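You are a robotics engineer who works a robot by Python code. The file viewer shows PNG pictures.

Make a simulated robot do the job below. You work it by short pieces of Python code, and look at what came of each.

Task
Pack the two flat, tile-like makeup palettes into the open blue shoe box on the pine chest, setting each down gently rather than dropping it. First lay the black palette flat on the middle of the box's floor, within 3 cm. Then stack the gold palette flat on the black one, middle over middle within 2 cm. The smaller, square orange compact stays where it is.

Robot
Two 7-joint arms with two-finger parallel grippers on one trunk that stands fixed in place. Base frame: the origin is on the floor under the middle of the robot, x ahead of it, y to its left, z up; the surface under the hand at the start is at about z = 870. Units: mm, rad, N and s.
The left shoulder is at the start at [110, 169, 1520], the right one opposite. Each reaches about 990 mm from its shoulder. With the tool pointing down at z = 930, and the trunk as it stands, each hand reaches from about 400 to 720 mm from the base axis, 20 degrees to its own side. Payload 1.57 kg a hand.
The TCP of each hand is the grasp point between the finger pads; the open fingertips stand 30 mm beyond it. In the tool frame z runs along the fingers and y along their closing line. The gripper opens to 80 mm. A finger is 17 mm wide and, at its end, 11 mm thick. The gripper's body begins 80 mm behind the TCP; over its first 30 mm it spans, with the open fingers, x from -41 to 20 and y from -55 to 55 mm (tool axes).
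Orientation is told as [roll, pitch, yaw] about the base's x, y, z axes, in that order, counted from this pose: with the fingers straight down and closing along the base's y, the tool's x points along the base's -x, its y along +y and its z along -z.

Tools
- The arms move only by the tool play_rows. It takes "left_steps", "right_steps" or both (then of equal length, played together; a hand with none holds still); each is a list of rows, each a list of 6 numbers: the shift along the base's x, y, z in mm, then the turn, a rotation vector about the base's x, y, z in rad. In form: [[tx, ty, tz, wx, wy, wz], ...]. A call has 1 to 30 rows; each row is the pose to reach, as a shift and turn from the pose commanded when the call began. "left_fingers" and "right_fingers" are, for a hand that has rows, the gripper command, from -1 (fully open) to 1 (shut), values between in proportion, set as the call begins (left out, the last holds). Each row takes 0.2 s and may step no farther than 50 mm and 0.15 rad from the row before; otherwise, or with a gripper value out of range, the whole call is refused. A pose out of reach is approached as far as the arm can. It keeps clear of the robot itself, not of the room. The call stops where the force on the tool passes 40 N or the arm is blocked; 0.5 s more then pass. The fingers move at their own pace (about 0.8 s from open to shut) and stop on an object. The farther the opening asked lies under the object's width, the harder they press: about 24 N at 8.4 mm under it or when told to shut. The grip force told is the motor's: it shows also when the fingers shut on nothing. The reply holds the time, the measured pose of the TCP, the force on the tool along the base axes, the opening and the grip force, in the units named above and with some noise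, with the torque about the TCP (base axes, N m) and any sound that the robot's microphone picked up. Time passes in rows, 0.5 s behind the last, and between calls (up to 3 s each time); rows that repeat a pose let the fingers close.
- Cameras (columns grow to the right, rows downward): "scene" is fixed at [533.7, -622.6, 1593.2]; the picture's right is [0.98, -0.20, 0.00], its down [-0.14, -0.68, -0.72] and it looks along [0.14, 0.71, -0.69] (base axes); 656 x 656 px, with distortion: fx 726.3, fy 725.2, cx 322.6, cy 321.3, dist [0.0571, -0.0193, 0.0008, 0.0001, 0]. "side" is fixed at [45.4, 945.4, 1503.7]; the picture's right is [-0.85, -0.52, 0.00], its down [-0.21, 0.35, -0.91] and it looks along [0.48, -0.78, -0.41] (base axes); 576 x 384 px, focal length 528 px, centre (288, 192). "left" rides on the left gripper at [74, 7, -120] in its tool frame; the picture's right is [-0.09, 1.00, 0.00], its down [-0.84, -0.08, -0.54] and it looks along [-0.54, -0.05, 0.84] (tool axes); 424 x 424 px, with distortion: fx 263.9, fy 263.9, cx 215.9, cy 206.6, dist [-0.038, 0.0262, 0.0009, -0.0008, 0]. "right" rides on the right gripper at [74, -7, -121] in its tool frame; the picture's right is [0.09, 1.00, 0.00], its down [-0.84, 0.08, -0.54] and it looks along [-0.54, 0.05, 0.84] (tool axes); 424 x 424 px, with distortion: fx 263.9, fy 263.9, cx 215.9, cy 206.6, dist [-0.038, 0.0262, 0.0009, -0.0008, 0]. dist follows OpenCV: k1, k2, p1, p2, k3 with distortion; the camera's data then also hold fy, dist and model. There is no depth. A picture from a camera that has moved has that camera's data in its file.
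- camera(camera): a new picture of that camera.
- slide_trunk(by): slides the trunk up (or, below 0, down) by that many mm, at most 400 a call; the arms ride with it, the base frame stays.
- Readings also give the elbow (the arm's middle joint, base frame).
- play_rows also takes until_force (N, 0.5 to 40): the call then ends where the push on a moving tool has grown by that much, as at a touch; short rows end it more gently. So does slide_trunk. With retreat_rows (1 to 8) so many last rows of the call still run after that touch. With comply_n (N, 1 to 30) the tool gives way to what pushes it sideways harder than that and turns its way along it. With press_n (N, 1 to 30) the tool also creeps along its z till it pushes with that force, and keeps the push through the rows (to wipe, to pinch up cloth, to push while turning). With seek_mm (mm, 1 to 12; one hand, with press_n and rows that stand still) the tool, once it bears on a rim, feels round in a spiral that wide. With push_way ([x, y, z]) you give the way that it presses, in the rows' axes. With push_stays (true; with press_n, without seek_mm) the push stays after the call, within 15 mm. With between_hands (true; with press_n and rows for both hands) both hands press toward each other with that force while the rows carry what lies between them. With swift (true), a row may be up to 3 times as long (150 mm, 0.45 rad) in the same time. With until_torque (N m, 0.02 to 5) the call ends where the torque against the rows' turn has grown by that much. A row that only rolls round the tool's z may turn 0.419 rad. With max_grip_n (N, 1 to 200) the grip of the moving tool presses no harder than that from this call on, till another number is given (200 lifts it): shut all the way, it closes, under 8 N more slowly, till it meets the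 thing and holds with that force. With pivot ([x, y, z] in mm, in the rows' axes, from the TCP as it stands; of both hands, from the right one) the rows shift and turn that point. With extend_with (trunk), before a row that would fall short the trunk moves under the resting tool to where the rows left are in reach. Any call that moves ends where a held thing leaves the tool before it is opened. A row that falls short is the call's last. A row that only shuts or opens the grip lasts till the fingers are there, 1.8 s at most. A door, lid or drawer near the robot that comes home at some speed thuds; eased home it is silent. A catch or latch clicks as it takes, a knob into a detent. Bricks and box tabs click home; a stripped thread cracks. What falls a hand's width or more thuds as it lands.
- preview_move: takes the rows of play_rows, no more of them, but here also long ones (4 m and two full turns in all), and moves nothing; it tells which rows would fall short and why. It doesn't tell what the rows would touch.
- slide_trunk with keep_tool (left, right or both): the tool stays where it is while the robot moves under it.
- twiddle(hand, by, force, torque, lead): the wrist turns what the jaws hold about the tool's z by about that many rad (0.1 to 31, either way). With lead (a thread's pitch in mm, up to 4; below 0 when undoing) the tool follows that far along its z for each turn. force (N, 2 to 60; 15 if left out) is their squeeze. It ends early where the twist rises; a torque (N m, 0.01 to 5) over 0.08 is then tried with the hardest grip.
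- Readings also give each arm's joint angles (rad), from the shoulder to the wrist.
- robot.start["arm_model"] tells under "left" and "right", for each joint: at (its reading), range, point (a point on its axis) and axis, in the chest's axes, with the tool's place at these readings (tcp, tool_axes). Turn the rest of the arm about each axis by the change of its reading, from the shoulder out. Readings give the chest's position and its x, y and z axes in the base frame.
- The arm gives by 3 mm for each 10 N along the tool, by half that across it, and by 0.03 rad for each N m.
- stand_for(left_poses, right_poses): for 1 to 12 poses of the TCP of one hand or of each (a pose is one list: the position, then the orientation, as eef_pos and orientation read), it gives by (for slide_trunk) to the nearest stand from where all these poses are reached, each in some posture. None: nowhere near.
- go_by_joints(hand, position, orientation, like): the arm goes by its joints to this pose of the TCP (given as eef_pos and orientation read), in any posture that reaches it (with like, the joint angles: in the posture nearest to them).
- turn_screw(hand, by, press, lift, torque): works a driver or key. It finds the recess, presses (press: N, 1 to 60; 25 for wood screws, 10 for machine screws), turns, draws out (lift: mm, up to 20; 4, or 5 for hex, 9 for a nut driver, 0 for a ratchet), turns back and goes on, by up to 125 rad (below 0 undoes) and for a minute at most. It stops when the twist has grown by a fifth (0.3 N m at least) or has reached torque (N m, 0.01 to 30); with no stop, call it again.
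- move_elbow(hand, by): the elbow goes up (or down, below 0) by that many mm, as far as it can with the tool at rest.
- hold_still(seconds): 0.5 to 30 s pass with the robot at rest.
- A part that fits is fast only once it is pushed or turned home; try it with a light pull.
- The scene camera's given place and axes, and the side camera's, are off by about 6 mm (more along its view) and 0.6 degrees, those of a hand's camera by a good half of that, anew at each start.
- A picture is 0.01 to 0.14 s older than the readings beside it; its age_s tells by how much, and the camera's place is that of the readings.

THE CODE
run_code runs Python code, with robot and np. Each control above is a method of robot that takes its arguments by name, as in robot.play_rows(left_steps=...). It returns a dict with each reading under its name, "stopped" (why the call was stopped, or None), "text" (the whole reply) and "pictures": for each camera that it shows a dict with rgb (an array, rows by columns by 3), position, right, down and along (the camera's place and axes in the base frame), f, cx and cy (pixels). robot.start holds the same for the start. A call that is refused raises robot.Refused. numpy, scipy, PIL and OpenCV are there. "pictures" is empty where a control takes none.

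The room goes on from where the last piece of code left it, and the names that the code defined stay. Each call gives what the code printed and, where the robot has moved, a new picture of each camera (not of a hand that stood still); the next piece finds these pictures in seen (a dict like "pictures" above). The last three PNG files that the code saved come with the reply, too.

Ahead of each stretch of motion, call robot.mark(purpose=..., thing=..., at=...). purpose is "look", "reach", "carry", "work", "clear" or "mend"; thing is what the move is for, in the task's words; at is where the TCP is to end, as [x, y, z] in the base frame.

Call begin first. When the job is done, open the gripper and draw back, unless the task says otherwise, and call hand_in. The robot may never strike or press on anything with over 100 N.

Request:
begin()

```text
The code runs in /workdir/runs/start0.
clock: 0.0
left_eef_pos: [629.6, 334.1, 1257.7]
left_orientation: [-0.001, 0.0, 0.001]
left_ft_force: [-0.5, 0.6, -0.3]
left_torque: [0.01, -0.02, -0.01]
left_width: 80.0
left_grip_force: 0.1
left_joint angles: [1.143, 0.639, -0.518, 0.087, 0.339, -0.691, 0.035]
left_elbow: [435.5, 339.1, 1473.7]
right_eef_pos: [671.3, -235.8, 1234.8]
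right_orientation: [0.001, 0.001, 0.0]
right_ft_force: [0.0, 0.5, -0.5]
right_torque: [0.03, -0.01, 0.03]
right_width: 79.9
right_grip_force: 0.0
right_joint angles: [0.817, 0.597, -0.449, 0.094, 0.195, -0.693, 0.164]
right_elbow: [479.6, -267.8, 1452.1]
trunk travel left (down, up): [-834.0, 56.0]
chest position: [5.2, 0.4, 1434.8]
chest axes: [[1.0, 0.0, -0.0033], [0.0, 1.0, -0.0003], [0.0033, 0.0003, 1.0]]
at 0 s; pictures: scene, right, left, side
```

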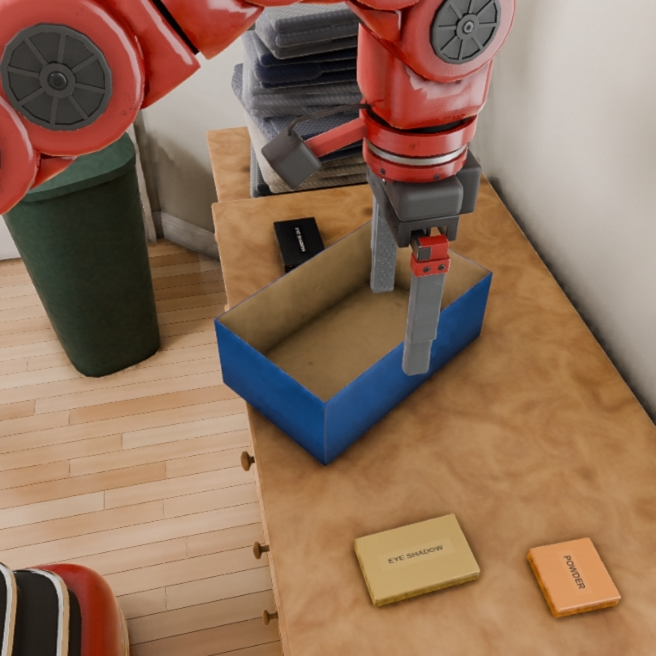

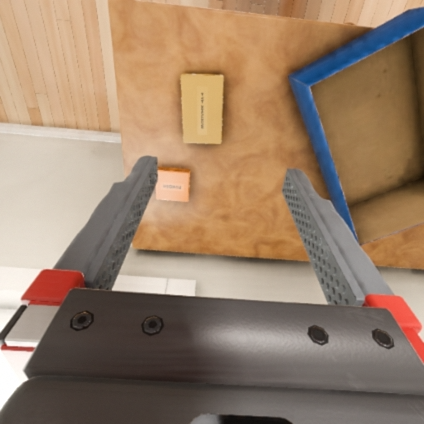

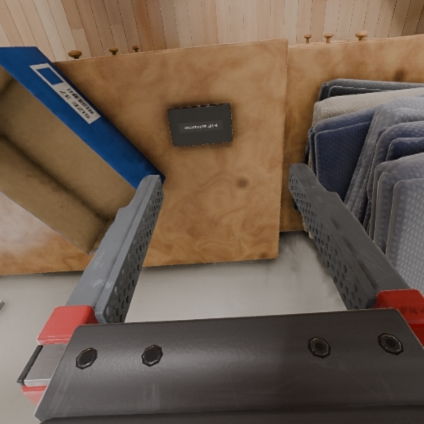

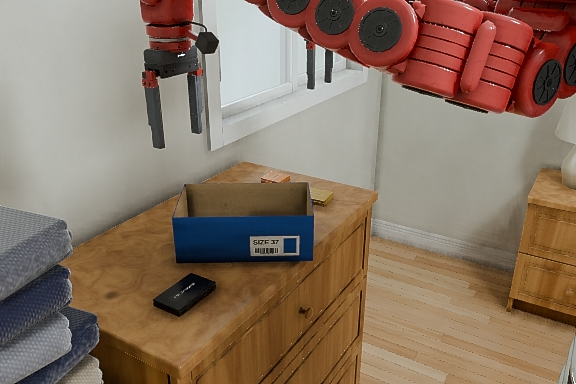

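```python
import cv2, json
from PIL import Image
S=robot.start
print(S.keys())
for k,p in S['pictures'].items():
    print(k,{a:(b if a!='rgb' else b.shape) for a,b in p.items()})
print(S['arm_model'])
def crop(p,box,s,name):
    im=Image.fromarray(np.asarray(p['rgb']).astype(np.uint8)).crop(box)
    im=im.resize((im.width*s,im.height*s),Image.BICUBIC); im.save(name)
P0=S['pictures']
crop(P0['scene'],(200,190,520,480),3,'a.png')
crop(P0['scene'],(340,490,640,640),4,'b.png')
crop(P0['side'],(130,150,360,330),5,'c.png')
```

```text
dict_keys(['stopped', 'text', 'clock', 'left_eef_pos', 'left_orientation', 'left_ft_force', 'left_torque', 'left_width', 'left_grip_force', 'left_joint angles', 'left_elbow', 'right_eef_pos', 'right_orientation', 'right_ft_force', 'right_torque', 'right_width', 'right_grip_force', 'right_joint angles', 'right_elbow', 'trunk travel left (down, up)', 'chest position', 'chest axes', 'pictures', 'arm_model'])
scene {'position': array([ 533.7, -622.6, 1593.2]), 'right': array([ 0.9798, -0.1999,  0.    ]), 'down': array([-0.1379, -0.6758, -0.724 ]), 'along': array([ 0.1447,  0.7094, -0.6898]), 'f': 726.3, 'cx': 322.6, 'cy': 321.3, 'fy': 725.2, 'dist': array([ 0.0571, -0.0193,  0.0008,  0.0001,  0.    ]), 'model': 'radial', 'age_s': 0.08, 'rgb': (656, 656, 3)}
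right {'position': array([ 600.2, -243. , 1355.6]), 'right': array([-9.160e-02,  9.958e-01, -6.000e-04]), 'down': array([0.8365, 0.0772, 0.5426]), 'along': array([ 0.5404,  0.0492, -0.84  ]), 'f': 263.9, 'cx': 215.9, 'cy': 206.6, 'fy': 263.9, 'dist': array([-0.038 ,  0.0262,  0.0009, -0.0008,  0.    ]), 'model': 'radial', 'age_s': 0.042, 'rgb': (424, 424, 3)}
left {'position': array([ 555.6,  342.7, 1378.5]), 'right': array([ 0.091 ,  0.9959, -0.0027]), 'down': array([ 0.8372, -0.0751,  0.5417]), 'along': array([ 0.5392, -0.0515, -0.8405]), 'f': 263.9, 'cx': 215.9, 'cy': 206.6, 'fy': 263.9, 'dist': array([-0.038 ,  0.0262,  0.0009, -0.0008,  0.    ]), 'model': 'radial', 'age_s': 0.037, 'rgb': (424, 424, 3)}
side {'position': array([  45.4,  945.4, 1503.7]), 'right': array([-0.853 , -0.5219,  0.    ]), 'down': array([-0.2135,  0.3489, -0.9125]), 'along': array([ 0.4763, -0.7784, -0.409 ]), 'f': 527.5, 'cx': 288.0, 'cy': 192.0, 'age_s': 0.077, 'rgb': (384, 576, 3)}
{'left': {'at': [1.14389, 0.63827, -0.51819, 0.08762, 0.33859, -0.6915, 0.03473], 'range': [[-2.46091, 2.46091], [-0.41888, 0.64577], [-0.62832, 0.62832], [-0.29671, 0.64577], [-2.86234, 2.86234], [-0.68068, 0.68068], [-3.00197, 3.00197]], 'point': [[105.0, 168.9, 86.0], [142.5, 250.4, -61.8], [210.3, 330.8, -25.3], [429.0, 339.7, 42.8], [479.2, 338.0, 70.9], [620.3, 333.1, 42.9], [620.7, 333.1, -17.1]], 'axis': [[-0.0033, -0.0003, 1.0], [2.7307, -1.2422, 0.0086], [-0.2856, -0.6147, 1.8817], [0.5169, -3.7929, -1.1606], [-0.8725, 0.0303, -0.4878], [-0.104, -2.9982, -0.0005], [-0.0057, 0.0, 1.0]], 'slides': [False, False, False, False, False, False, False], 'tcp': [621.6, 333.1, -172.1], 'tool_axes': [[-1.0, -0.0001, -0.0057], [-0.0001, 1.0, 0.0], [0.0057, 0.0, -1.0]]}, 'right': {'at': [0.81716, 0.5962, -0.44803,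 0.09495, 0.19513, -0.69237, 0.16354], 'range': [[-2.46091, 2.46091], [-0.41888, 0.64577], [-0.62832, 0.62832], [-0.29671, 0.64577], [-2.86234, 2.86234], [-0.68068, 0.68068], [-3.00197, 3.00197]], 'point': [[105.0, -169.8, 85.9], [164.2, -232.3, -67.9], [255.5, -293.2, -43.9], [474.2, -267.8, 19.1], [523.7, -259.7, 47.4], [663.0, -236.7, 19.7], [663.4, -236.7, -40.3]], 'axis': [[0.0033, 0.0003, -1.0], [-2.1877, -2.0527, -0.0078], [0.3021, -0.3146, -1.9519], [0.2624, -3.9339, 0.6747], [0.8601, 0.1415, 0.4902], [0.4874, -2.9601, -0.001], [0.0058, 0.0013, -1.0]], 'slides': [False, False, False, False, False, False, False], 'tcp': [664.3, -236.4, -195.3], 'tool_axes': [[-1.0, 0.0003, -0.0058], [0.0003, 1.0, 0.0013], [0.0058, 0.0013, -1.0]]}}
at 0 s; pictures: a.png, b.png, c.png
```

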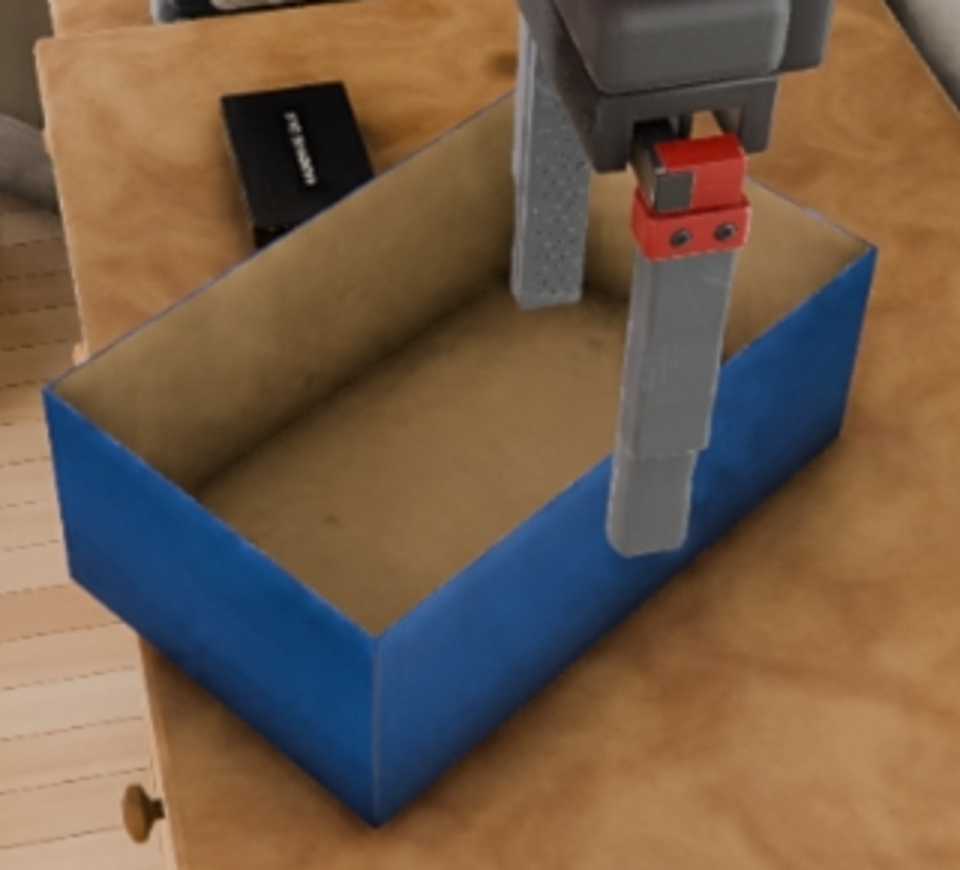

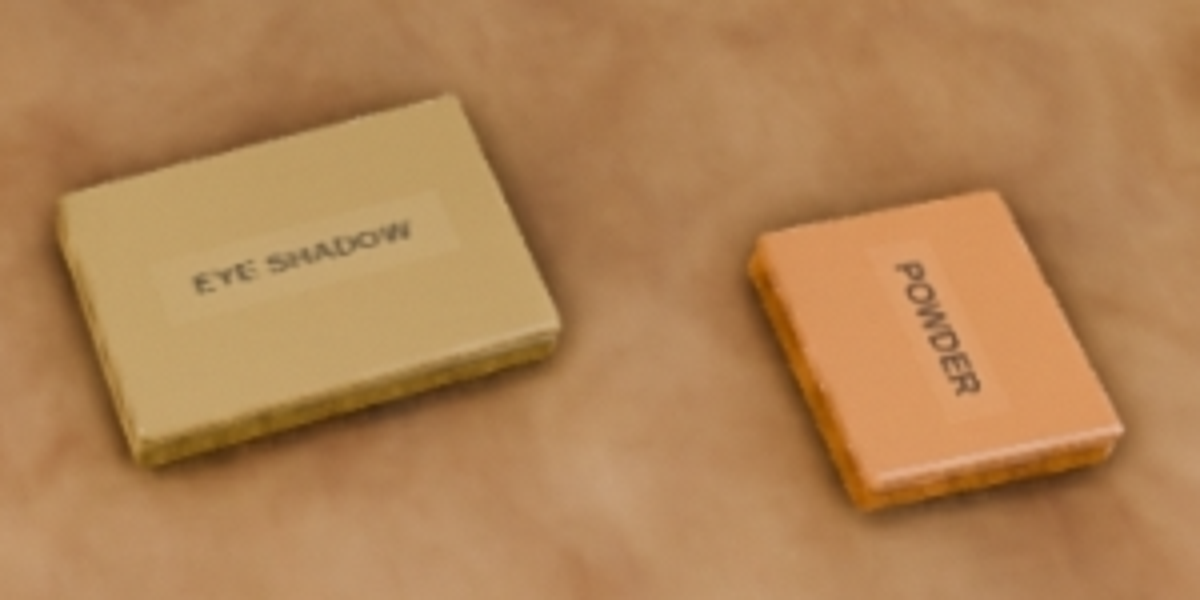

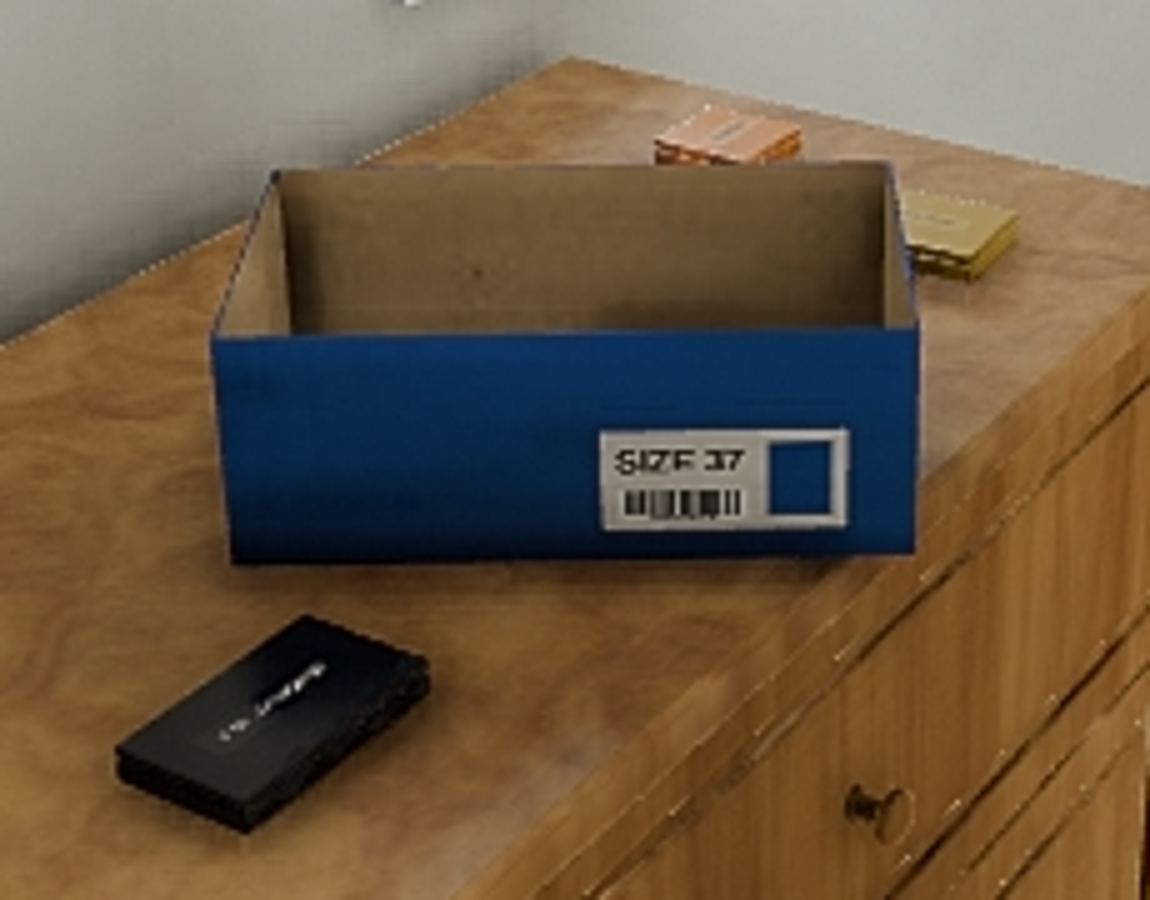

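```python
crop(P0['left'],(150,85,250,165),10,'a.png')
crop(P0['right'],(140,60,260,210),7,'b.png')
a=Image.fromarray(P0['left']['rgb']).crop((0,20,200,290)).resize((800,1080),Image.BICUBIC)
b=Image.fromarray(P0['right']['rgb']).crop((274,0,424,270)).resize((600,1080),Image.BICUBIC)
c=Image.new('RGB',(1400,1080)); c.paste(a,(0,0)); c.paste(b,(800,0)); c.save('c.png')
```

```text
at 0 s; pictures: a.png, b.png, c.png
```

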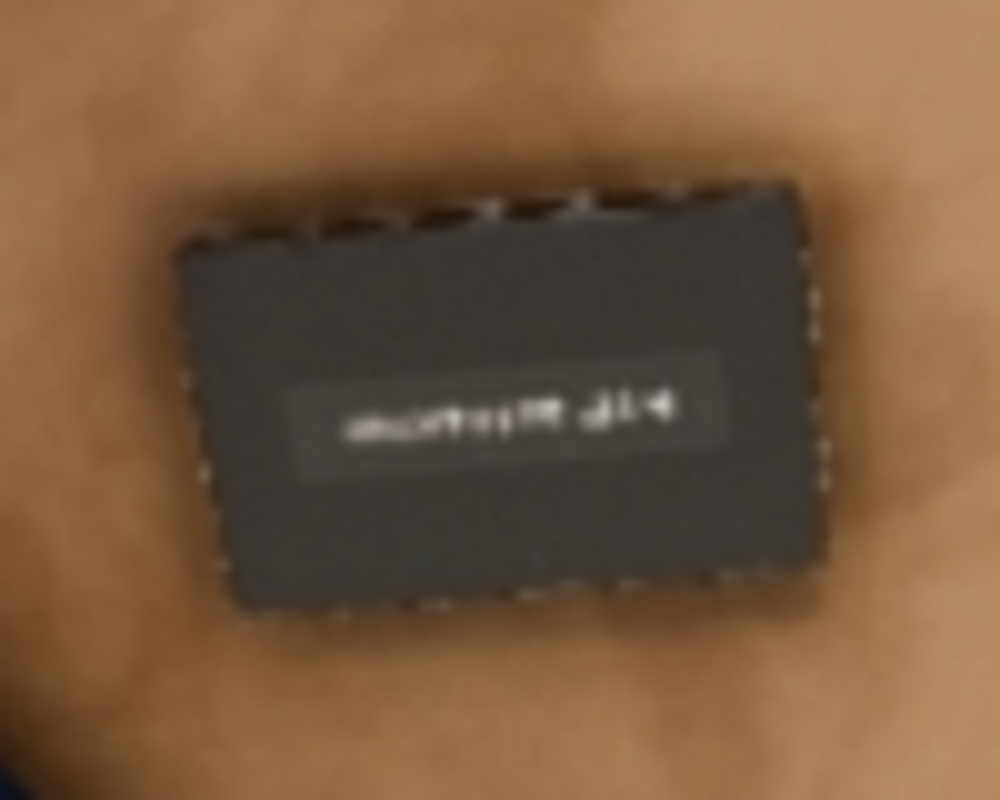

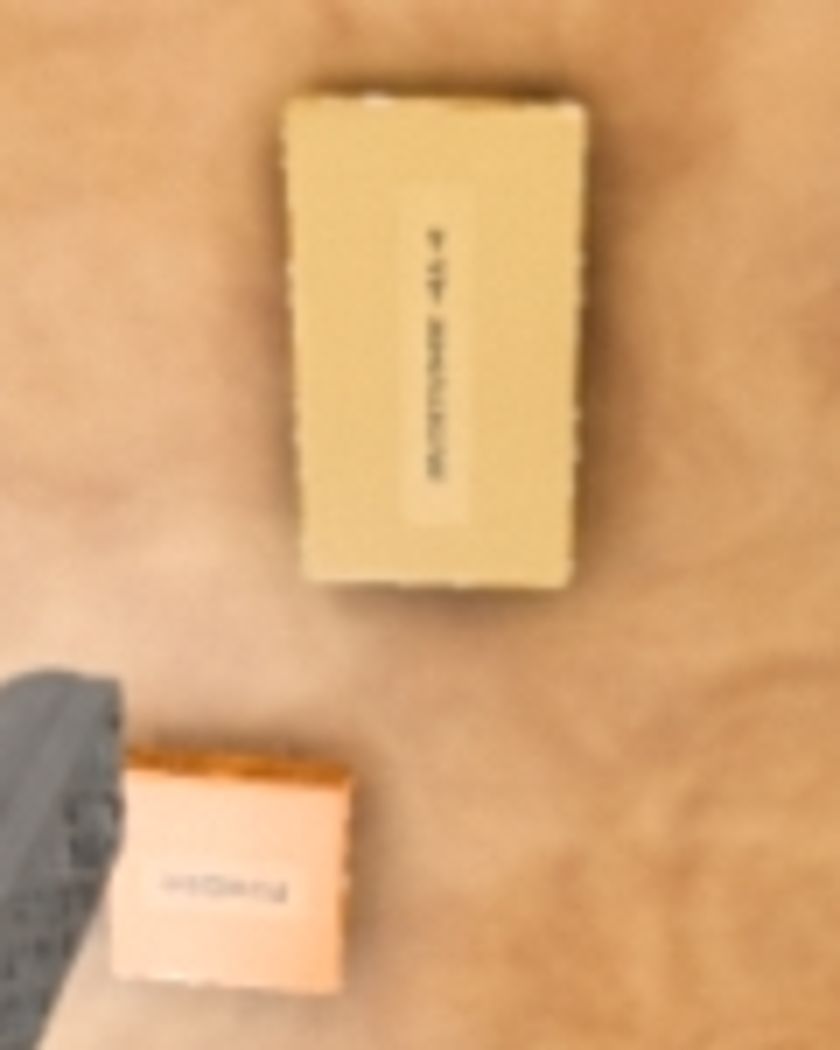

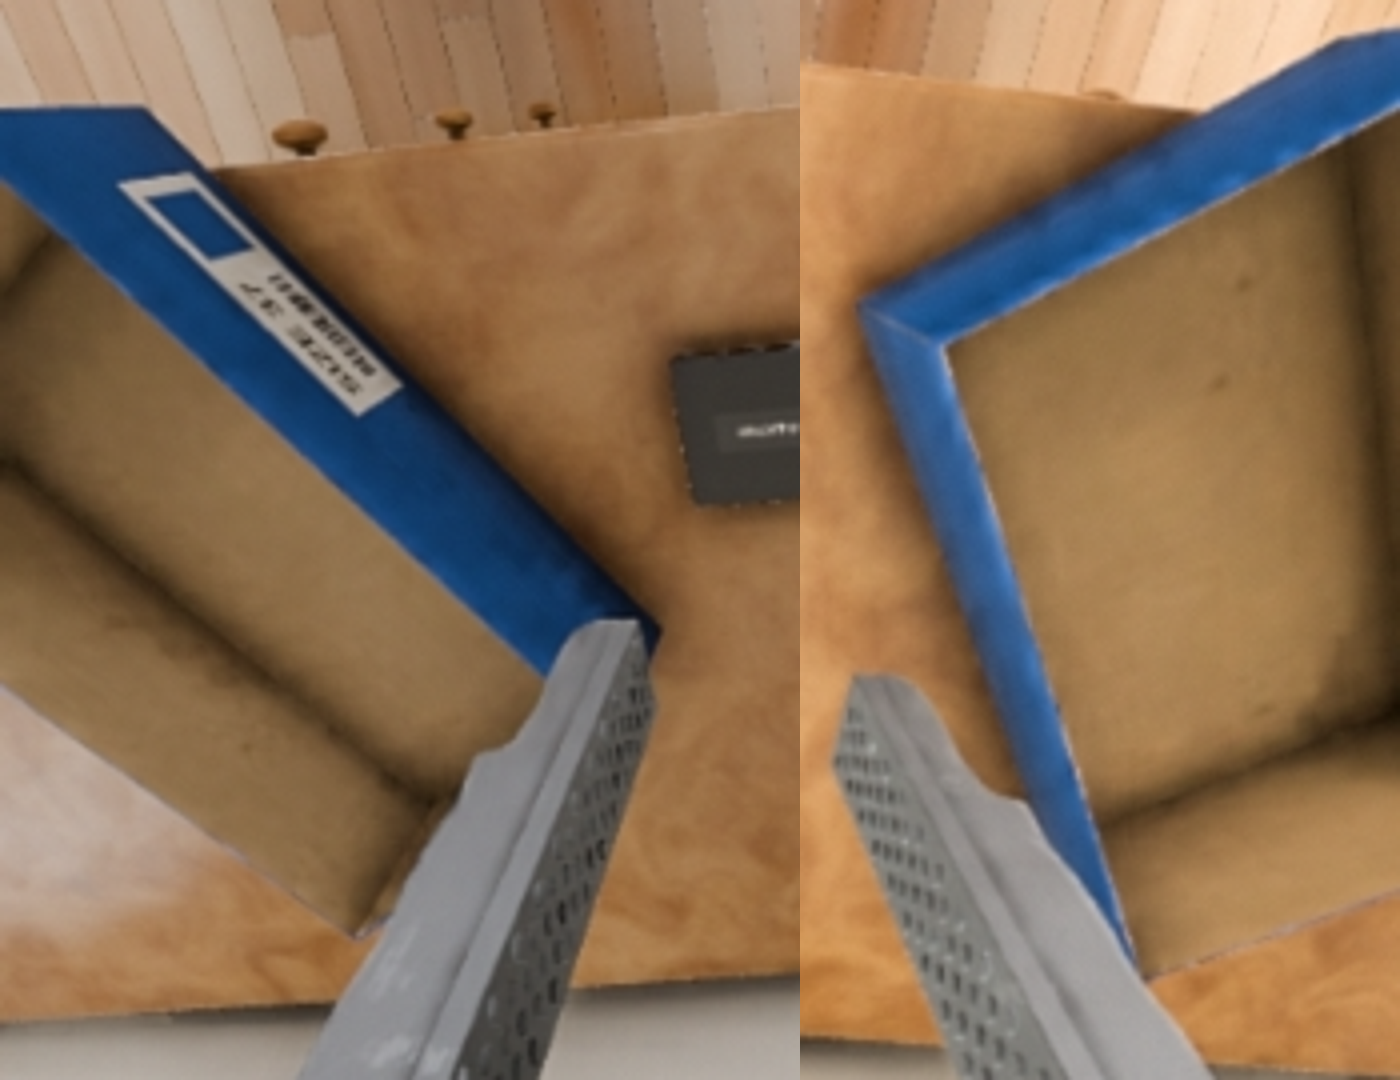

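```python
from scipy.optimize import least_squares
from scipy.spatial.transform import Rotation as Rot
def camR(p):
    R=np.array([p['right'],p['down'],p['along']],float)
    U,_,V=np.linalg.svd(R); return U@V
def proj(p,X,d=None):
    R=camR(p); X=np.atleast_2d(X).astype(float)
    Y=(X-np.array(p['position']))@R.T
    if d is not None: Y=Rot.from_rotvec(d[3:]).apply(Y-d[:3])
    x=Y[:,0]/Y[:,2]; y=Y[:,1]/Y[:,2]
    k1,k2,p1,p2,k3=p.get('dist',np.zeros(5))
    r=x*x+y*y; g=1+k1*r+k2*r*r+k3*r**3
    xd=x*g+2*p1*x*y+p2*(r+2*x*x); yd=y*g+p1*(r+2*y*y)+2*p2*x*y
    return np.c_[p['f']*xd+p['cx'],p.get('fy',p['f'])*yd+p['cy']]
def uv(o,s,q): return np.array(o)+np.array(q)/s-0.5
# obs: (pic, cam, obj, sx, sy, top, uv); local x ~ base x
obs=[]
def add(pic,cam,o,s,obj,lst):
    for sx,sy,t,q in lst: obs.append((pic,cam,obj,sx,sy,t,uv(o,s,q)))
add(P0['scene'],'scene',(200,190),3,'box',[(-1,1,1,(45,388)),(-1,1,0,(72,578)),(-1,-1,1,(377,640)),(-1,-1,0,(377,827)),(1,-1,1,(877,248)),(1,-1,0,(840,436))])
add(P0['scene'],'scene',(200,190),3,'black',[(-1,1,1,(221,96)),(1,1,1,(343,82)),(-1,-1,1,(254,228))])
add(P0['scene'],'scene',(340,490),4,'gold',[(-1,1,1,(60,197)),(1,1,1,(455,93)),(1,-1,1,(562,325)),(-1,-1,1,(140,440)),(-1,-1,0,(143,470)),(1,-1,0,(555,355))])
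add(P0['side'],'side',(130,150),5,'box',[(1,1,1,(212,338)),(-1,1,1,(919,326)),(1,1,0,(232,564)),(-1,1,0,(914,553)),(1,-1,1,(274,171)),(-1,-1,1,(890,161))])
add(P0['side'],'side',(130,150),5,'black',[(1,1,1,(116,750)),(1,-1,1,(306,614)),(-1,-1,1,(430,660)),(-1,1,1,(246,803)),(-1,1,0,(247,834)),(1,1,0,(118,778)),(-1,-1,0,(431,688))])
add(P0['side'],'side',(130,150),5,'gold',[(-1,-1,1,(1018,211)),(-1,1,1,(975,260)),(-1,1,0,(975,281))])
add(P0['left'],'left',(150,85),10,'black',[(-1,-1,1,(178,257)),(-1,1,1,(800,195)),(1,1,1,(830,570)),(1,-1,1,(235,615))])
add(P0['right'],'right',(140,60),7,'gold',[(-1,-1,1,(284,98)),(-1,1,1,(587,104)),(1,1,1,(571,587)),(1,-1,1,(305,582))])
add(P0['left'],'left',(0,20),4,'box',[(-1,1,0,(143,106)),(1,1,0,(662,632)),(1,-1,1,(358,938))])
add(P0['right'],'right',(74,0),4,'box',[(-1,-1,0,(860,303)),(-1,-1,1,(943,347)),(-1,1,0,(1338,40)),(1,-1,1,(1143,980))])
cams=['scene','side','left','right']; objs=['box','black','gold']
init={'box':[650,50,0.6,290,170,105],'black':[630,290,0,70,110,15],'gold':[630,-280,0,110,70,14]}
def corner(o,z0,sx,sy,t):
    c,s=np.cos(o[2]),np.sin(o[2]); a=sx*o[3]/2; b=sy*o[4]/2
    return np.array([o[0]+c*a-s*b,o[1]+s*a+c*b,z0+t*o[5]])
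def unpack(x):
    return x[0],{k:x[1+6*i:7+6*i] for i,k in enumerate(objs)},{k:x[1+6*len(objs)+6*i:7+6*len(objs)+6*i] for i,k in enumerate(cams)}
zprior=[870,8]
def res(x):
    z0,O,D=unpack(x); r=[(z0-zprior[0])/zprior[1]]
    for pic,cam,obj,sx,sy,t,q in obs:
        r+=list((proj(pic,corner(O[obj],z0,sx,sy,t),D[cam])[0]-q)/0.6)
    for k in cams:
        f=1 if k in('scene','side') else 0.55
        r+=list(D[k][:3]/(np.array([4,4,7])*f))+list(D[k][3:]/(0.007*f))
    return np.array(r)
def fit():
    global z0,O,D
    x0=np.r_[870,np.concatenate([init[k] for k in objs]),np.zeros(24)]
    s=least_squares(res,x0,loss='soft_l1',f_scale=2,x_scale='jac')
    z0,O,D=unpack(s.x); sd=unpack(np.sqrt(np.diag(np.linalg.inv(s.jac.T@s.jac))))
    print('z0',z0,sd[0],'rms',np.sqrt(np.mean(s.fun**2)),'max',np.abs(s.fun).max())
    for k in objs: print(k,O[k].round(3),sd[1][k].round(3))
    for k in cams: print(k,D[k].round(4))
    return s
np.set_printoptions(suppress=True,linewidth=160)
s=fit()
```

```text
z0 870.8834055630333 3.1161077498925844 rms 0.5612747854736923 max 1.4895290669831716
box [719.046  44.939   0.583 308.865 187.471 114.254] [2.185 1.959 0.003 1.535 1.026 0.877]
black [690.059 298.026  -0.     68.089 113.59   15.781] [2.302 2.25  0.006 0.772 0.956 0.857]
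gold [ 708.945 -257.836    0.068  113.92    69.04    15.801] [2.21  2.358 0.005 0.799 0.662 0.953]
scene [-0.9582 -4.6179  7.7797  0.0014 -0.0048 -0.0062]
side [-1.1411  2.1183 -6.5513 -0.0011  0.0013 -0.0005]
left [-1.0871 -0.2405  0.3269 -0.0013  0.0007  0.0052]
right [-1.2402  0.2604  0.287   0.0004 -0.001  -0.0014]
at 0 s; pictures: none, as the robot has not moved
```

```python
Lp=[[690,298,904,0,0,1.571],[690,298,1050,0,0,1.571],[719,45,1050,0,0,0.583],[719,45,905,0,0,0.583]]
Rp=[[709,-258,904,0,0,0.068],[709,-258,1050,0,0,0.068],[719,45,1050,0,0,0.583],[719,45,920,0,0,0.583]]
print(robot.stand_for(left_poses=Lp,right_poses=Rp)['text'])
print(robot.stand_for(left_poses=Lp)['text'])
print(robot.stand_for(right_poses=Rp)['text'])
l0=np.array(S['left_eef_pos']); r0=np.array(S['right_eef_pos'])
print(robot.preview_move(left_steps=[list(np.array(p[:3])-l0)+[0,0,p[5]] for p in [Lp[1],Lp[0],Lp[1],Lp[2],Lp[3]]])['text'])
print(robot.preview_move(right_steps=[list(np.array(p[:3])-r0)+[0,0,p[5]] for p in [Rp[1],Rp[0],Rp[1],Rp[2],Rp[3]]])['text'])
```

```text
by: None
by: None
by: None
left hand would fall short: row 2, 4, 5 (row 2: the arm can't take that pose from this posture; short by 48.0 mm and 0.0 rad; the last pose is in reach with the trunk moved by -200.0 mm; with extend_with the robot looks for a place from which the rows are in reach)
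right hand would fall short: row 2, 3, 4, 5 (row 2: the arm can't take that pose from this posture; short by 96.0 mm and 0.0 rad; no clear posture reaches the last pose from here; it does with the tool turned by [0.297, -0.436, 0.0] rad about the base axes; with extend_with the robot looks for a place from which the rows are in reach)
at 0 s; pictures: scene, side
```

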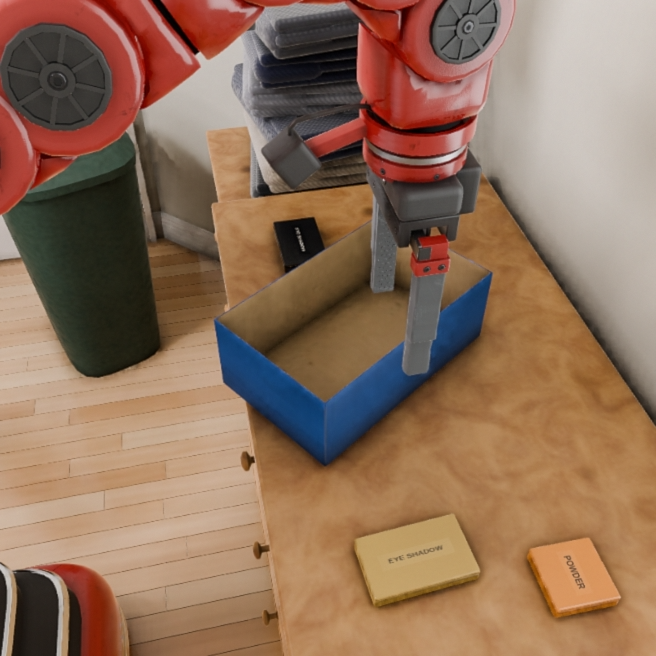

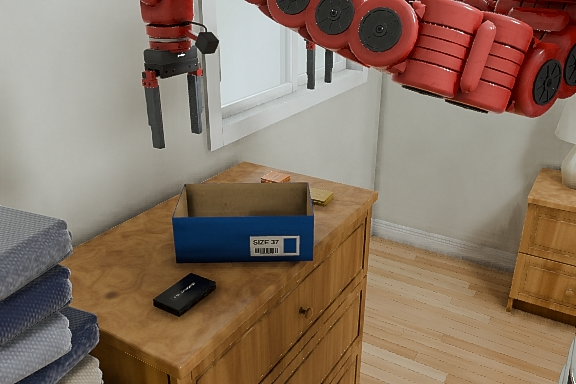

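```python
for p in Lp: print('L',p,robot.stand_for(left_poses=[p])['text'])
for p in Rp: print('R',p,robot.stand_for(right_poses=[p])['text'])
AM=S['arm_model']
Rdown=np.diag([-1.,1,-1])
def toolR(o): return Rot.from_euler('xyz',o).as_matrix()@Rdown
def fk(h,q,cp,cA):
    m=AM[h]; R=np.eye(3); t=np.zeros(3); pts=[]
    for i in range(7):
        p=np.array(m['point'][i]); a=np.array(m['axis'][i])
        pts.append(R@p+t)
        Ri=Rot.from_rotvec(a*(q[i]-m['at'][i])).as_matrix()
        t=t+R@(p-Ri@p); R=R@Ri
    C=np.array(cA).T
    return C@(R@np.array(m['tcp'])+t)+cp, C@R@np.array(m['tool_axes']).T,[C@p+cp for p in pts]
cp0=np.array(S['chest position']); cA0=S['chest axes']
def ik(h,pose,dz,q0=None):
    m=AM[h]; rg=np.array(m['range']); q0=np.clip(m['at'] if q0 is None else q0,rg[:,0]+1e-3,rg[:,1]-1e-3)
    Rt=toolR(pose[3:]); cp=cp0+[0,0,dz]
    def f(q):
        p,R,_=fk(h,q,cp,cA0)
        return np.r_[p-pose[:3],300*Rot.from_matrix(R@Rt.T).as_rotvec(),1*(q-q0)]
    s=least_squares(f,q0,bounds=(rg[:,0],rg[:,1]))
    return s.x,np.linalg.norm(s.fun[:6]),fk(h,s.x,cp,cA0)[2]
print(fk('left',AM['left']['at'],cp0,cA0)[0])
for dz in (-100,-150,-200,-250,-300):
    for h,PP in(('left',Lp),('right',Rp)):
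        for p in PP:
            q,e,pts=ik(h,np.array(p),dz); print(dz,h,p[:3],round(e,1),q.round(2),pts[3].round())
```

```text
L [690, 298, 904, 0, 0, 1.571] by: -300.0
L [690, 298, 1050, 0, 0, 1.571] by: -100.0
L [719, 45, 1050, 0, 0, 0.583] by: -100.0
L [719, 45, 905, 0, 0, 0.583] by: None
R [709, -258, 904, 0, 0, 0.068] by: -300.0
R [709, -258, 1050, 0, 0, 0.068] by: -200.0
R [719, 45, 1050, 0, 0, 0.583] by: None
R [719, 45, 920, 0, 0, 0.583] by: None
[ 626.23207  333.44837 1260.54879]
-100 left [690, 298, 904] 0.0 [ 0.49  0.38 -0.17  0.17 -0.15 -0.61  1.36] [ 508.  260. 1166.]
-100 left [690, 298, 1050] 0.0 [ 0.62  0.55 -0.26  0.02  0.04 -0.58  1.48] [ 510.  281. 1329.]
-100 left [719, 45, 1050] 1.6 [-0.06  0.49 -0.08  0.14 -0.02 -0.68  0.78] [ 529.   83. 1272.]
-100 left [719, 45, 905] 19.3 [-0.06  0.4  -0.07  0.15 -0.06 -0.59  0.77] [ 516.   83. 1178.]
-100 right [709, -258, 904] 7.5 [ 0.27  0.4  -0.07  0.15 -0.05 -0.6  -0.23] [ 519. -227. 1174.]
-100 right [709, -258, 1050] 0.0 [ 0.55  0.5  -0.27  0.12 -0.04 -0.67 -0.09] [ 518. -253. 1279.]
-100 right [719, 45, 1050] 23.3 [-0.21  0.49 -0.07  0.15 -0.01 -0.68 -0.25] [ 511.  -27. 1265.]
-100 right [719, 45, 920] 36.1 [-0.21  0.41 -0.07  0.15 -0.04 -0.59 -0.26] [ 502.  -29. 1187.]
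-150 left [690, 298, 904] 0.0 [ 0.62  0.38 -0.3   0.21 -0.26 -0.68  1.37] [ 502.  260. 1126.]
-150 left [690, 298, 1050] 0.0 [ 0.62  0.59 -0.25  0.03  0.09 -0.62  1.47] [ 504.  280. 1309.]
-150 left [719, 45, 1050] 4.4 [-0.06  0.54 -0.07  0.11  0.01 -0.68  0.79] [ 526.   85. 1270.]
-150 left [719, 45, 905] 9.6 [-0.06  0.43 -0.08  0.15 -0.04 -0.62  0.77] [ 523.   83. 1158.]
-150 right [709, -258, 904] 0.0 [ 0.4   0.43 -0.16  0.14 -0.09 -0.62 -0.18] [ 523. -237. 1160.]
-150 right [709, -258, 1050] 0.0 [ 0.49  0.55 -0.22  0.1   0.04 -0.68 -0.11] [ 518. -250. 1272.]
-150 right [719, 45, 1050] 25.7 [-0.21  0.53 -0.06  0.12  0.   -0.68 -0.24] [ 509.  -29. 1259.]
-150 right [719, 45, 920] 28.2 [-0.21  0.44 -0.07  0.15 -0.03 -0.63 -0.25] [ 507.  -28. 1166.]
-200 left [690, 298, 904] 0.0 [ 0.62  0.51 -0.26  0.03 -0.01 -0.56  1.48] [ 514.  282. 1194.]
-200 left [690, 298, 1050] 0.0 [ 0.59  0.61 -0.22  0.05  0.12 -0.67  1.47] [ 500.  278. 1280.]
-200 left [719, 45, 1050] 12.3 [-0.05  0.59 -0.07  0.08  0.03 -0.68  0.79] [ 517.   87. 1264.]
-200 left [719, 45, 905] 3.6 [-0.06  0.46 -0.08  0.15 -0.03 -0.66  0.78] [ 528.   82. 1139.]
-200 right [709, -258, 904] 0.0 [ 0.52  0.47 -0.25  0.12 -0.08 -0.64 -0.12] [ 520. -249. 1150.]
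-200 right [709, -258, 1050] 4.0 [ 0.28  0.6  -0.06  0.07  0.03 -0.68 -0.21] [ 515. -230. 1270.]
-200 right [719, 45, 1050] 33.0 [-0.21  0.58 -0.06  0.1   0.02 -0.68 -0.24] [ 501.  -32. 1252.]
-200 right [719, 45, 920] 24.0 [-0.21  0.47 -0.07  0.15 -0.02 -0.66 -0.25] [ 511.  -27. 1147.]
-250 left [690, 298, 904] 0.0 [ 0.62  0.56 -0.26  0.02  0.05 -0.58  1.48] [ 510.  281. 1181.]
-250 left [690, 298, 1050] 6.3 [ 0.37  0.64 -0.07  0.03  0.05 -0.68  1.35] [ 496.  255. 1267.]
-250 left [719, 45, 1050] 24.7 [-0.05  0.63 -0.07  0.05  0.05 -0.68  0.79] [ 503.   90. 1254.]
-250 left [719, 45, 905] 1.6 [-0.06  0.5  -0.08  0.14 -0.01 -0.68  0.78] [ 529.   83. 1127.]
-250 right [709, -258, 904] 0.0 [ 0.55  0.5  -0.27  0.12 -0.03 -0.67 -0.09] [ 518. -253. 1132.]
-250 right [709, -258, 1050] 17.4 [ 0.28  0.64 -0.06  0.04  0.05 -0.68 -0.21] [ 500. -227. 1259.]
-250 right [719, 45, 1050] 44.7 [-0.21  0.62 -0.06  0.07  0.04 -0.68 -0.24] [ 490.  -37. 1240.]
-250 right [719, 45, 920] 23.6 [-0.21  0.51 -0.06  0.14 -0.01 -0.68 -0.25] [ 511.  -28. 1132.]
-300 left [690, 298, 904] 0.0 [ 0.62  0.59 -0.25  0.03  0.1  -0.62  1.47] [ 504.  280. 1161.]
-300 left [690, 298, 1050] 43.4 [ 0.23  0.65  0.02  0.04 -0.02 -0.68  1.29] [ 495.  241. 1220.]
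-300 left [719, 45, 1050] 46.2 [-0.1   0.65 -0.04  0.05  0.03 -0.68  0.77] [ 495.   87. 1220.]
-300 left [719, 45, 905] 4.9 [-0.06  0.55 -0.07  0.1   0.01 -0.68  0.79] [ 526.   85. 1125.]
-300 right [709, -258, 904] 0.0 [ 0.48  0.55 -0.21  0.1   0.04 -0.68 -0.11] [ 518. -250. 1126.]
-300 right [709, -258, 1050] 46.1 [ 0.21  0.65 -0.01  0.05  0.01 -0.68 -0.25] [ 496. -220. 1217.]
-300 right [719, 45, 1050] 60.7 [-0.21  0.65 -0.05  0.06  0.05 -0.68 -0.25] [ 478.  -40. 1217.]
-300 right [719, 45, 920] 28.1 [-0.21  0.55 -0.06  0.11  0.01 -0.68 -0.24] [ 507.  -30. 1127.]
at 0 s; pictures: scene, side
```

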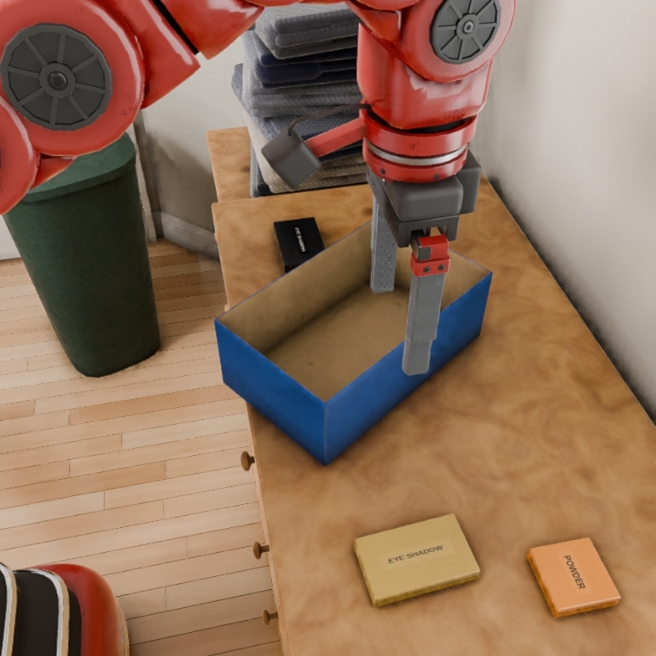

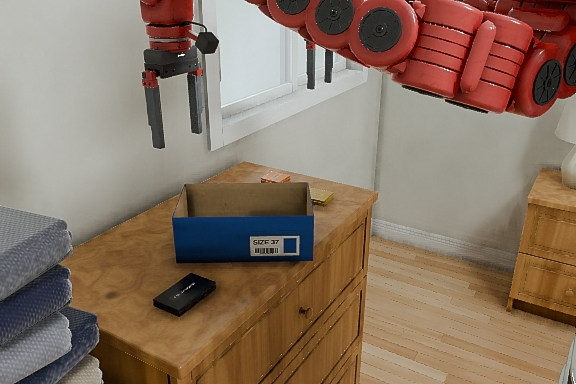

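```python
def row(pose,cur):
    R=Rot.from_euler('xyz',pose[3:])*Rot.from_euler('xyz',cur[3:]).inv()
    return [float(v) for v in np.r_[np.array(pose[:3])-cur[:3],R.as_rotvec()]]
curL=np.r_[l0,0,0,0]; curR=np.r_[r0,0,0,0]
print(toolR([0,-0.3,0.583])[:,2])
for dz in(-170,-220):
  for th in(0.15,0.25,0.33):
    u=-dz
    L=[[690,298,980+u,0,-th,1.571],[690,298,904+u,0,-th,1.571],[690,298,1045+u,0,-th,1.571],[719,45,1045+u,0,-th,0.583],[719,45,905+u,0,-th,0.583]]
    R=[[709,-258,980+u,0,-th,0.068],[709,-258,904+u,0,-th,0.068],[709,-258,1045+u,0,-th,0.068],[719,45,1045+u,0,-th,0.583],[719,45,920+u,0,-th,0.583]]
    print(dz,th,robot.preview_move(left_steps=[row(p,curL) for p in L])['text'][:150])
    print(dz,th,robot.preview_move(right_steps=[row(p,curR) for p in R])['text'][:150])
def ray(p,q,d=None):
    K=np.array([[p['f'],0,p['cx']],[0,p.get('fy',p['f']),p['cy']],[0,0,1]])
    n=cv2.undistortPoints(np.array([[q]],float),K,np.array(p.get('dist',np.zeros(5)),float))[0,0]
    v=np.r_[n,1]; o=np.zeros(3)
    if d is not None: v=Rot.from_rotvec(d[3:]).inv().apply(v); o=d[:3]
    R=camR(p); return np.array(p['position'])+o@R, v@R
def onz(p,q,z,d=None):
    o,v=ray(p,q,d); return o+v*(z-o[2])/v[2]
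for q in[(308,140),(345,200),(380,105),(280,250)]: print(q,[onz(P0['left'],q,z).round() for z in (870,1000,1150)])
```

```text
[ 0.24670465  0.16269299 -0.95533649]
-170 0.15 every row is in reach
-170 0.15 every row is in reach
-170 0.25 every row is in reach
-170 0.25 every row is in reach
-170 0.33 every row is in reach
-170 0.33 every row is in reach
-220 0.15 every row is in reach
-220 0.15 every row is in reach
-220 0.25 every row is in reach
-220 0.25 every row is in reach
-220 0.33 every row is in reach
-220 0.33 every row is in reach
(308, 140) [array([742., 508., 870.]), array([ 694.,  466., 1000.]), array([ 639.,  417., 1150.])]
(345, 200) [array([890., 605., 870.]), array([ 805.,  538., 1000.]), array([ 706.,  461., 1150.])]
(380, 105) [array([685., 635., 870.]), array([ 652.,  561., 1000.]), array([ 614.,  474., 1150.])]
(280, 250) [array([1029.,  464.,  870.]), array([ 908.,  433., 1000.]), array([ 768.,  397., 1150.])]
at 0 s; pictures: scene, side
```

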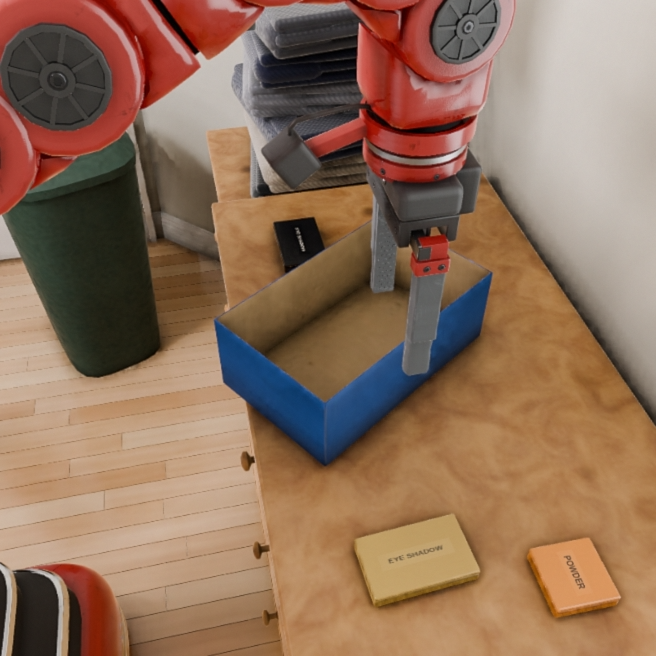

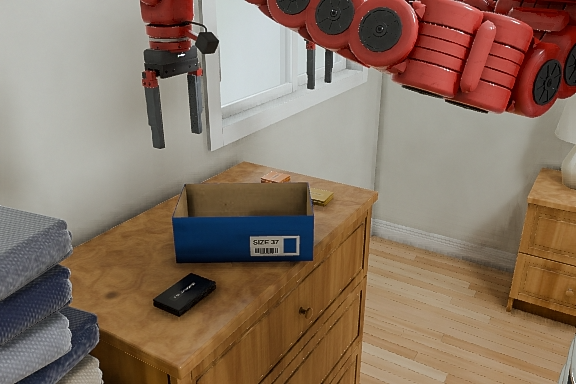

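```python
def meas(r,h): return np.r_[r[h+'_eef_pos'],r[h+'_orientation']]
def show(r,h):
    print('stopped',r['stopped'],'t',r['clock'],h,meas(r,h),'F',r[h+'_ft_force'],'T',r[h+'_torque'],'w',r[h+'_width'],'g',r[h+'_grip_force'],'q',r[h+'_joint angles'],'chest',r['chest position'])
def ease(n): 
    t=np.arange(1,n+1)/n; return t*t*(3-2*t)
def line(a,b,n): return [np.array(a)+(np.array(b)-np.array(a))*t for t in ease(n)]
cmd={}
def play(paths,**kw):
    a={h+'_steps':[row(p,cmd[h]) for p in P] for h,P in paths.items()}
    r=robot.play_rows(**a,**kw)
    for h,P in paths.items():
        cmd[h]=np.array(P[-1],float) if r['stopped'] is None else meas(r,h)
        show(r,h)
    return r
thL=0.18
pre=np.array([690,286,950,0,-thL,np.pi/2])
robot.mark(purpose='reach',thing='black palette',at=[690,294,904])
r=robot.slide_trunk(by=-180)
for h in('left','right'): cmd[h]=meas(r,h); show(r,h)
if r['stopped'] is None:
    path=line(cmd['left'],pre,17)
    pv=robot.preview_move(left_steps=[row(p,cmd['left']) for p in path])['text']; print(pv)
    if 'every row' in pv: r=play({'left':path},left_fingers=-1)
```

```text
stopped None t 2.6 left [ 629.8    334.1   1078.5     -0.003    0.       0.001] F [0.2, 0.9, -0.3] T [-0.03, 0.0, -0.01] w 80.0 g 0.0 q [1.14, 0.644, -0.515, 0.084, 0.353, -0.689, 0.033] chest [4.9, 0.2, 1253.0]
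stopped None t 2.6 right [ 673.3   -236.2   1055.       0.003    0.003    0.   ] F [-0.5, -1.2, -0.3] T [-0.02, -0.01, 0.0] w 79.9 g 0.2 q [0.81, 0.599, -0.442, 0.094, 0.201, -0.693, 0.161] chest [4.9, 0.2, 1253.0]
every row is in reach
stopped None t 6.6 left [691.3   286.4   948.7     0.005  -0.176   1.573] F [-0.2, -0.1, -0.1] T [-0.01, 0.01, -0.01] w 80.0 g 0.0 q [0.75, 0.557, -0.431, 0.024, -0.103, -0.585, 1.662] chest [4.6, -0.5, 1255.1]
at 7 s; pictures: scene, right, left, side
```

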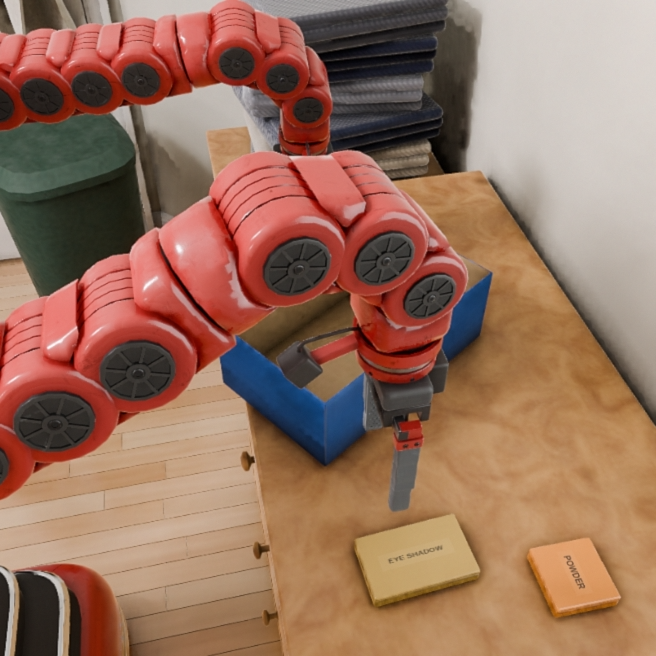

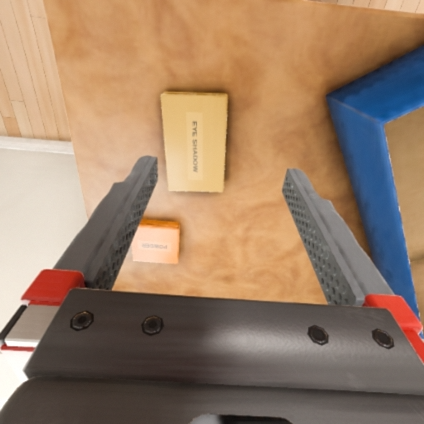

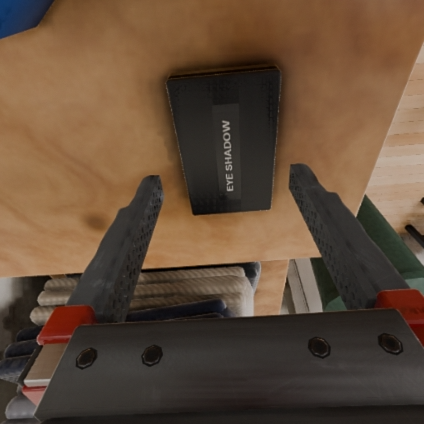

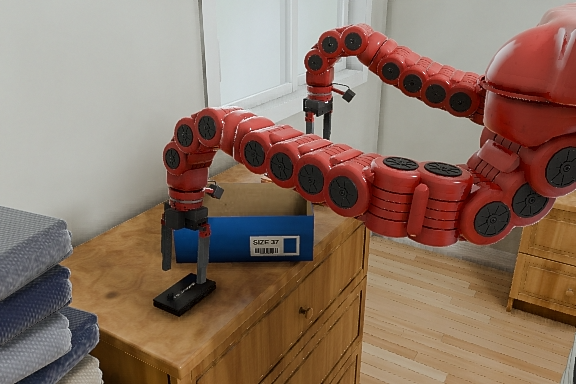

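```python
P1=dict(seen); r1=r
crop(P1['left'],(130,50,330,230),6,'a.png')
crop(P1['right'],(130,80,400,210),5,'b.png')
crop(P1['side'],(140,200,240,325),8,'c.png')
print({a:b for a,b in P1['left'].items() if a!='rgb'})
```

```text
{'position': array([ 684.6,  193.4, 1055. ]), 'right': array([-0.9957,  0.0894,  0.0216]), 'down': array([0.0801, 0.7287, 0.68  ]), 'along': array([ 0.0451,  0.6789, -0.7329]), 'f': 263.9, 'cx': 215.9, 'cy': 206.6, 'fy': 263.9, 'dist': array([-0.038 ,  0.0262,  0.0009, -0.0008,  0.    ]), 'model': 'radial', 'age_s': 0.03}
at 7 s; pictures: a.png, b.png, c.png
```

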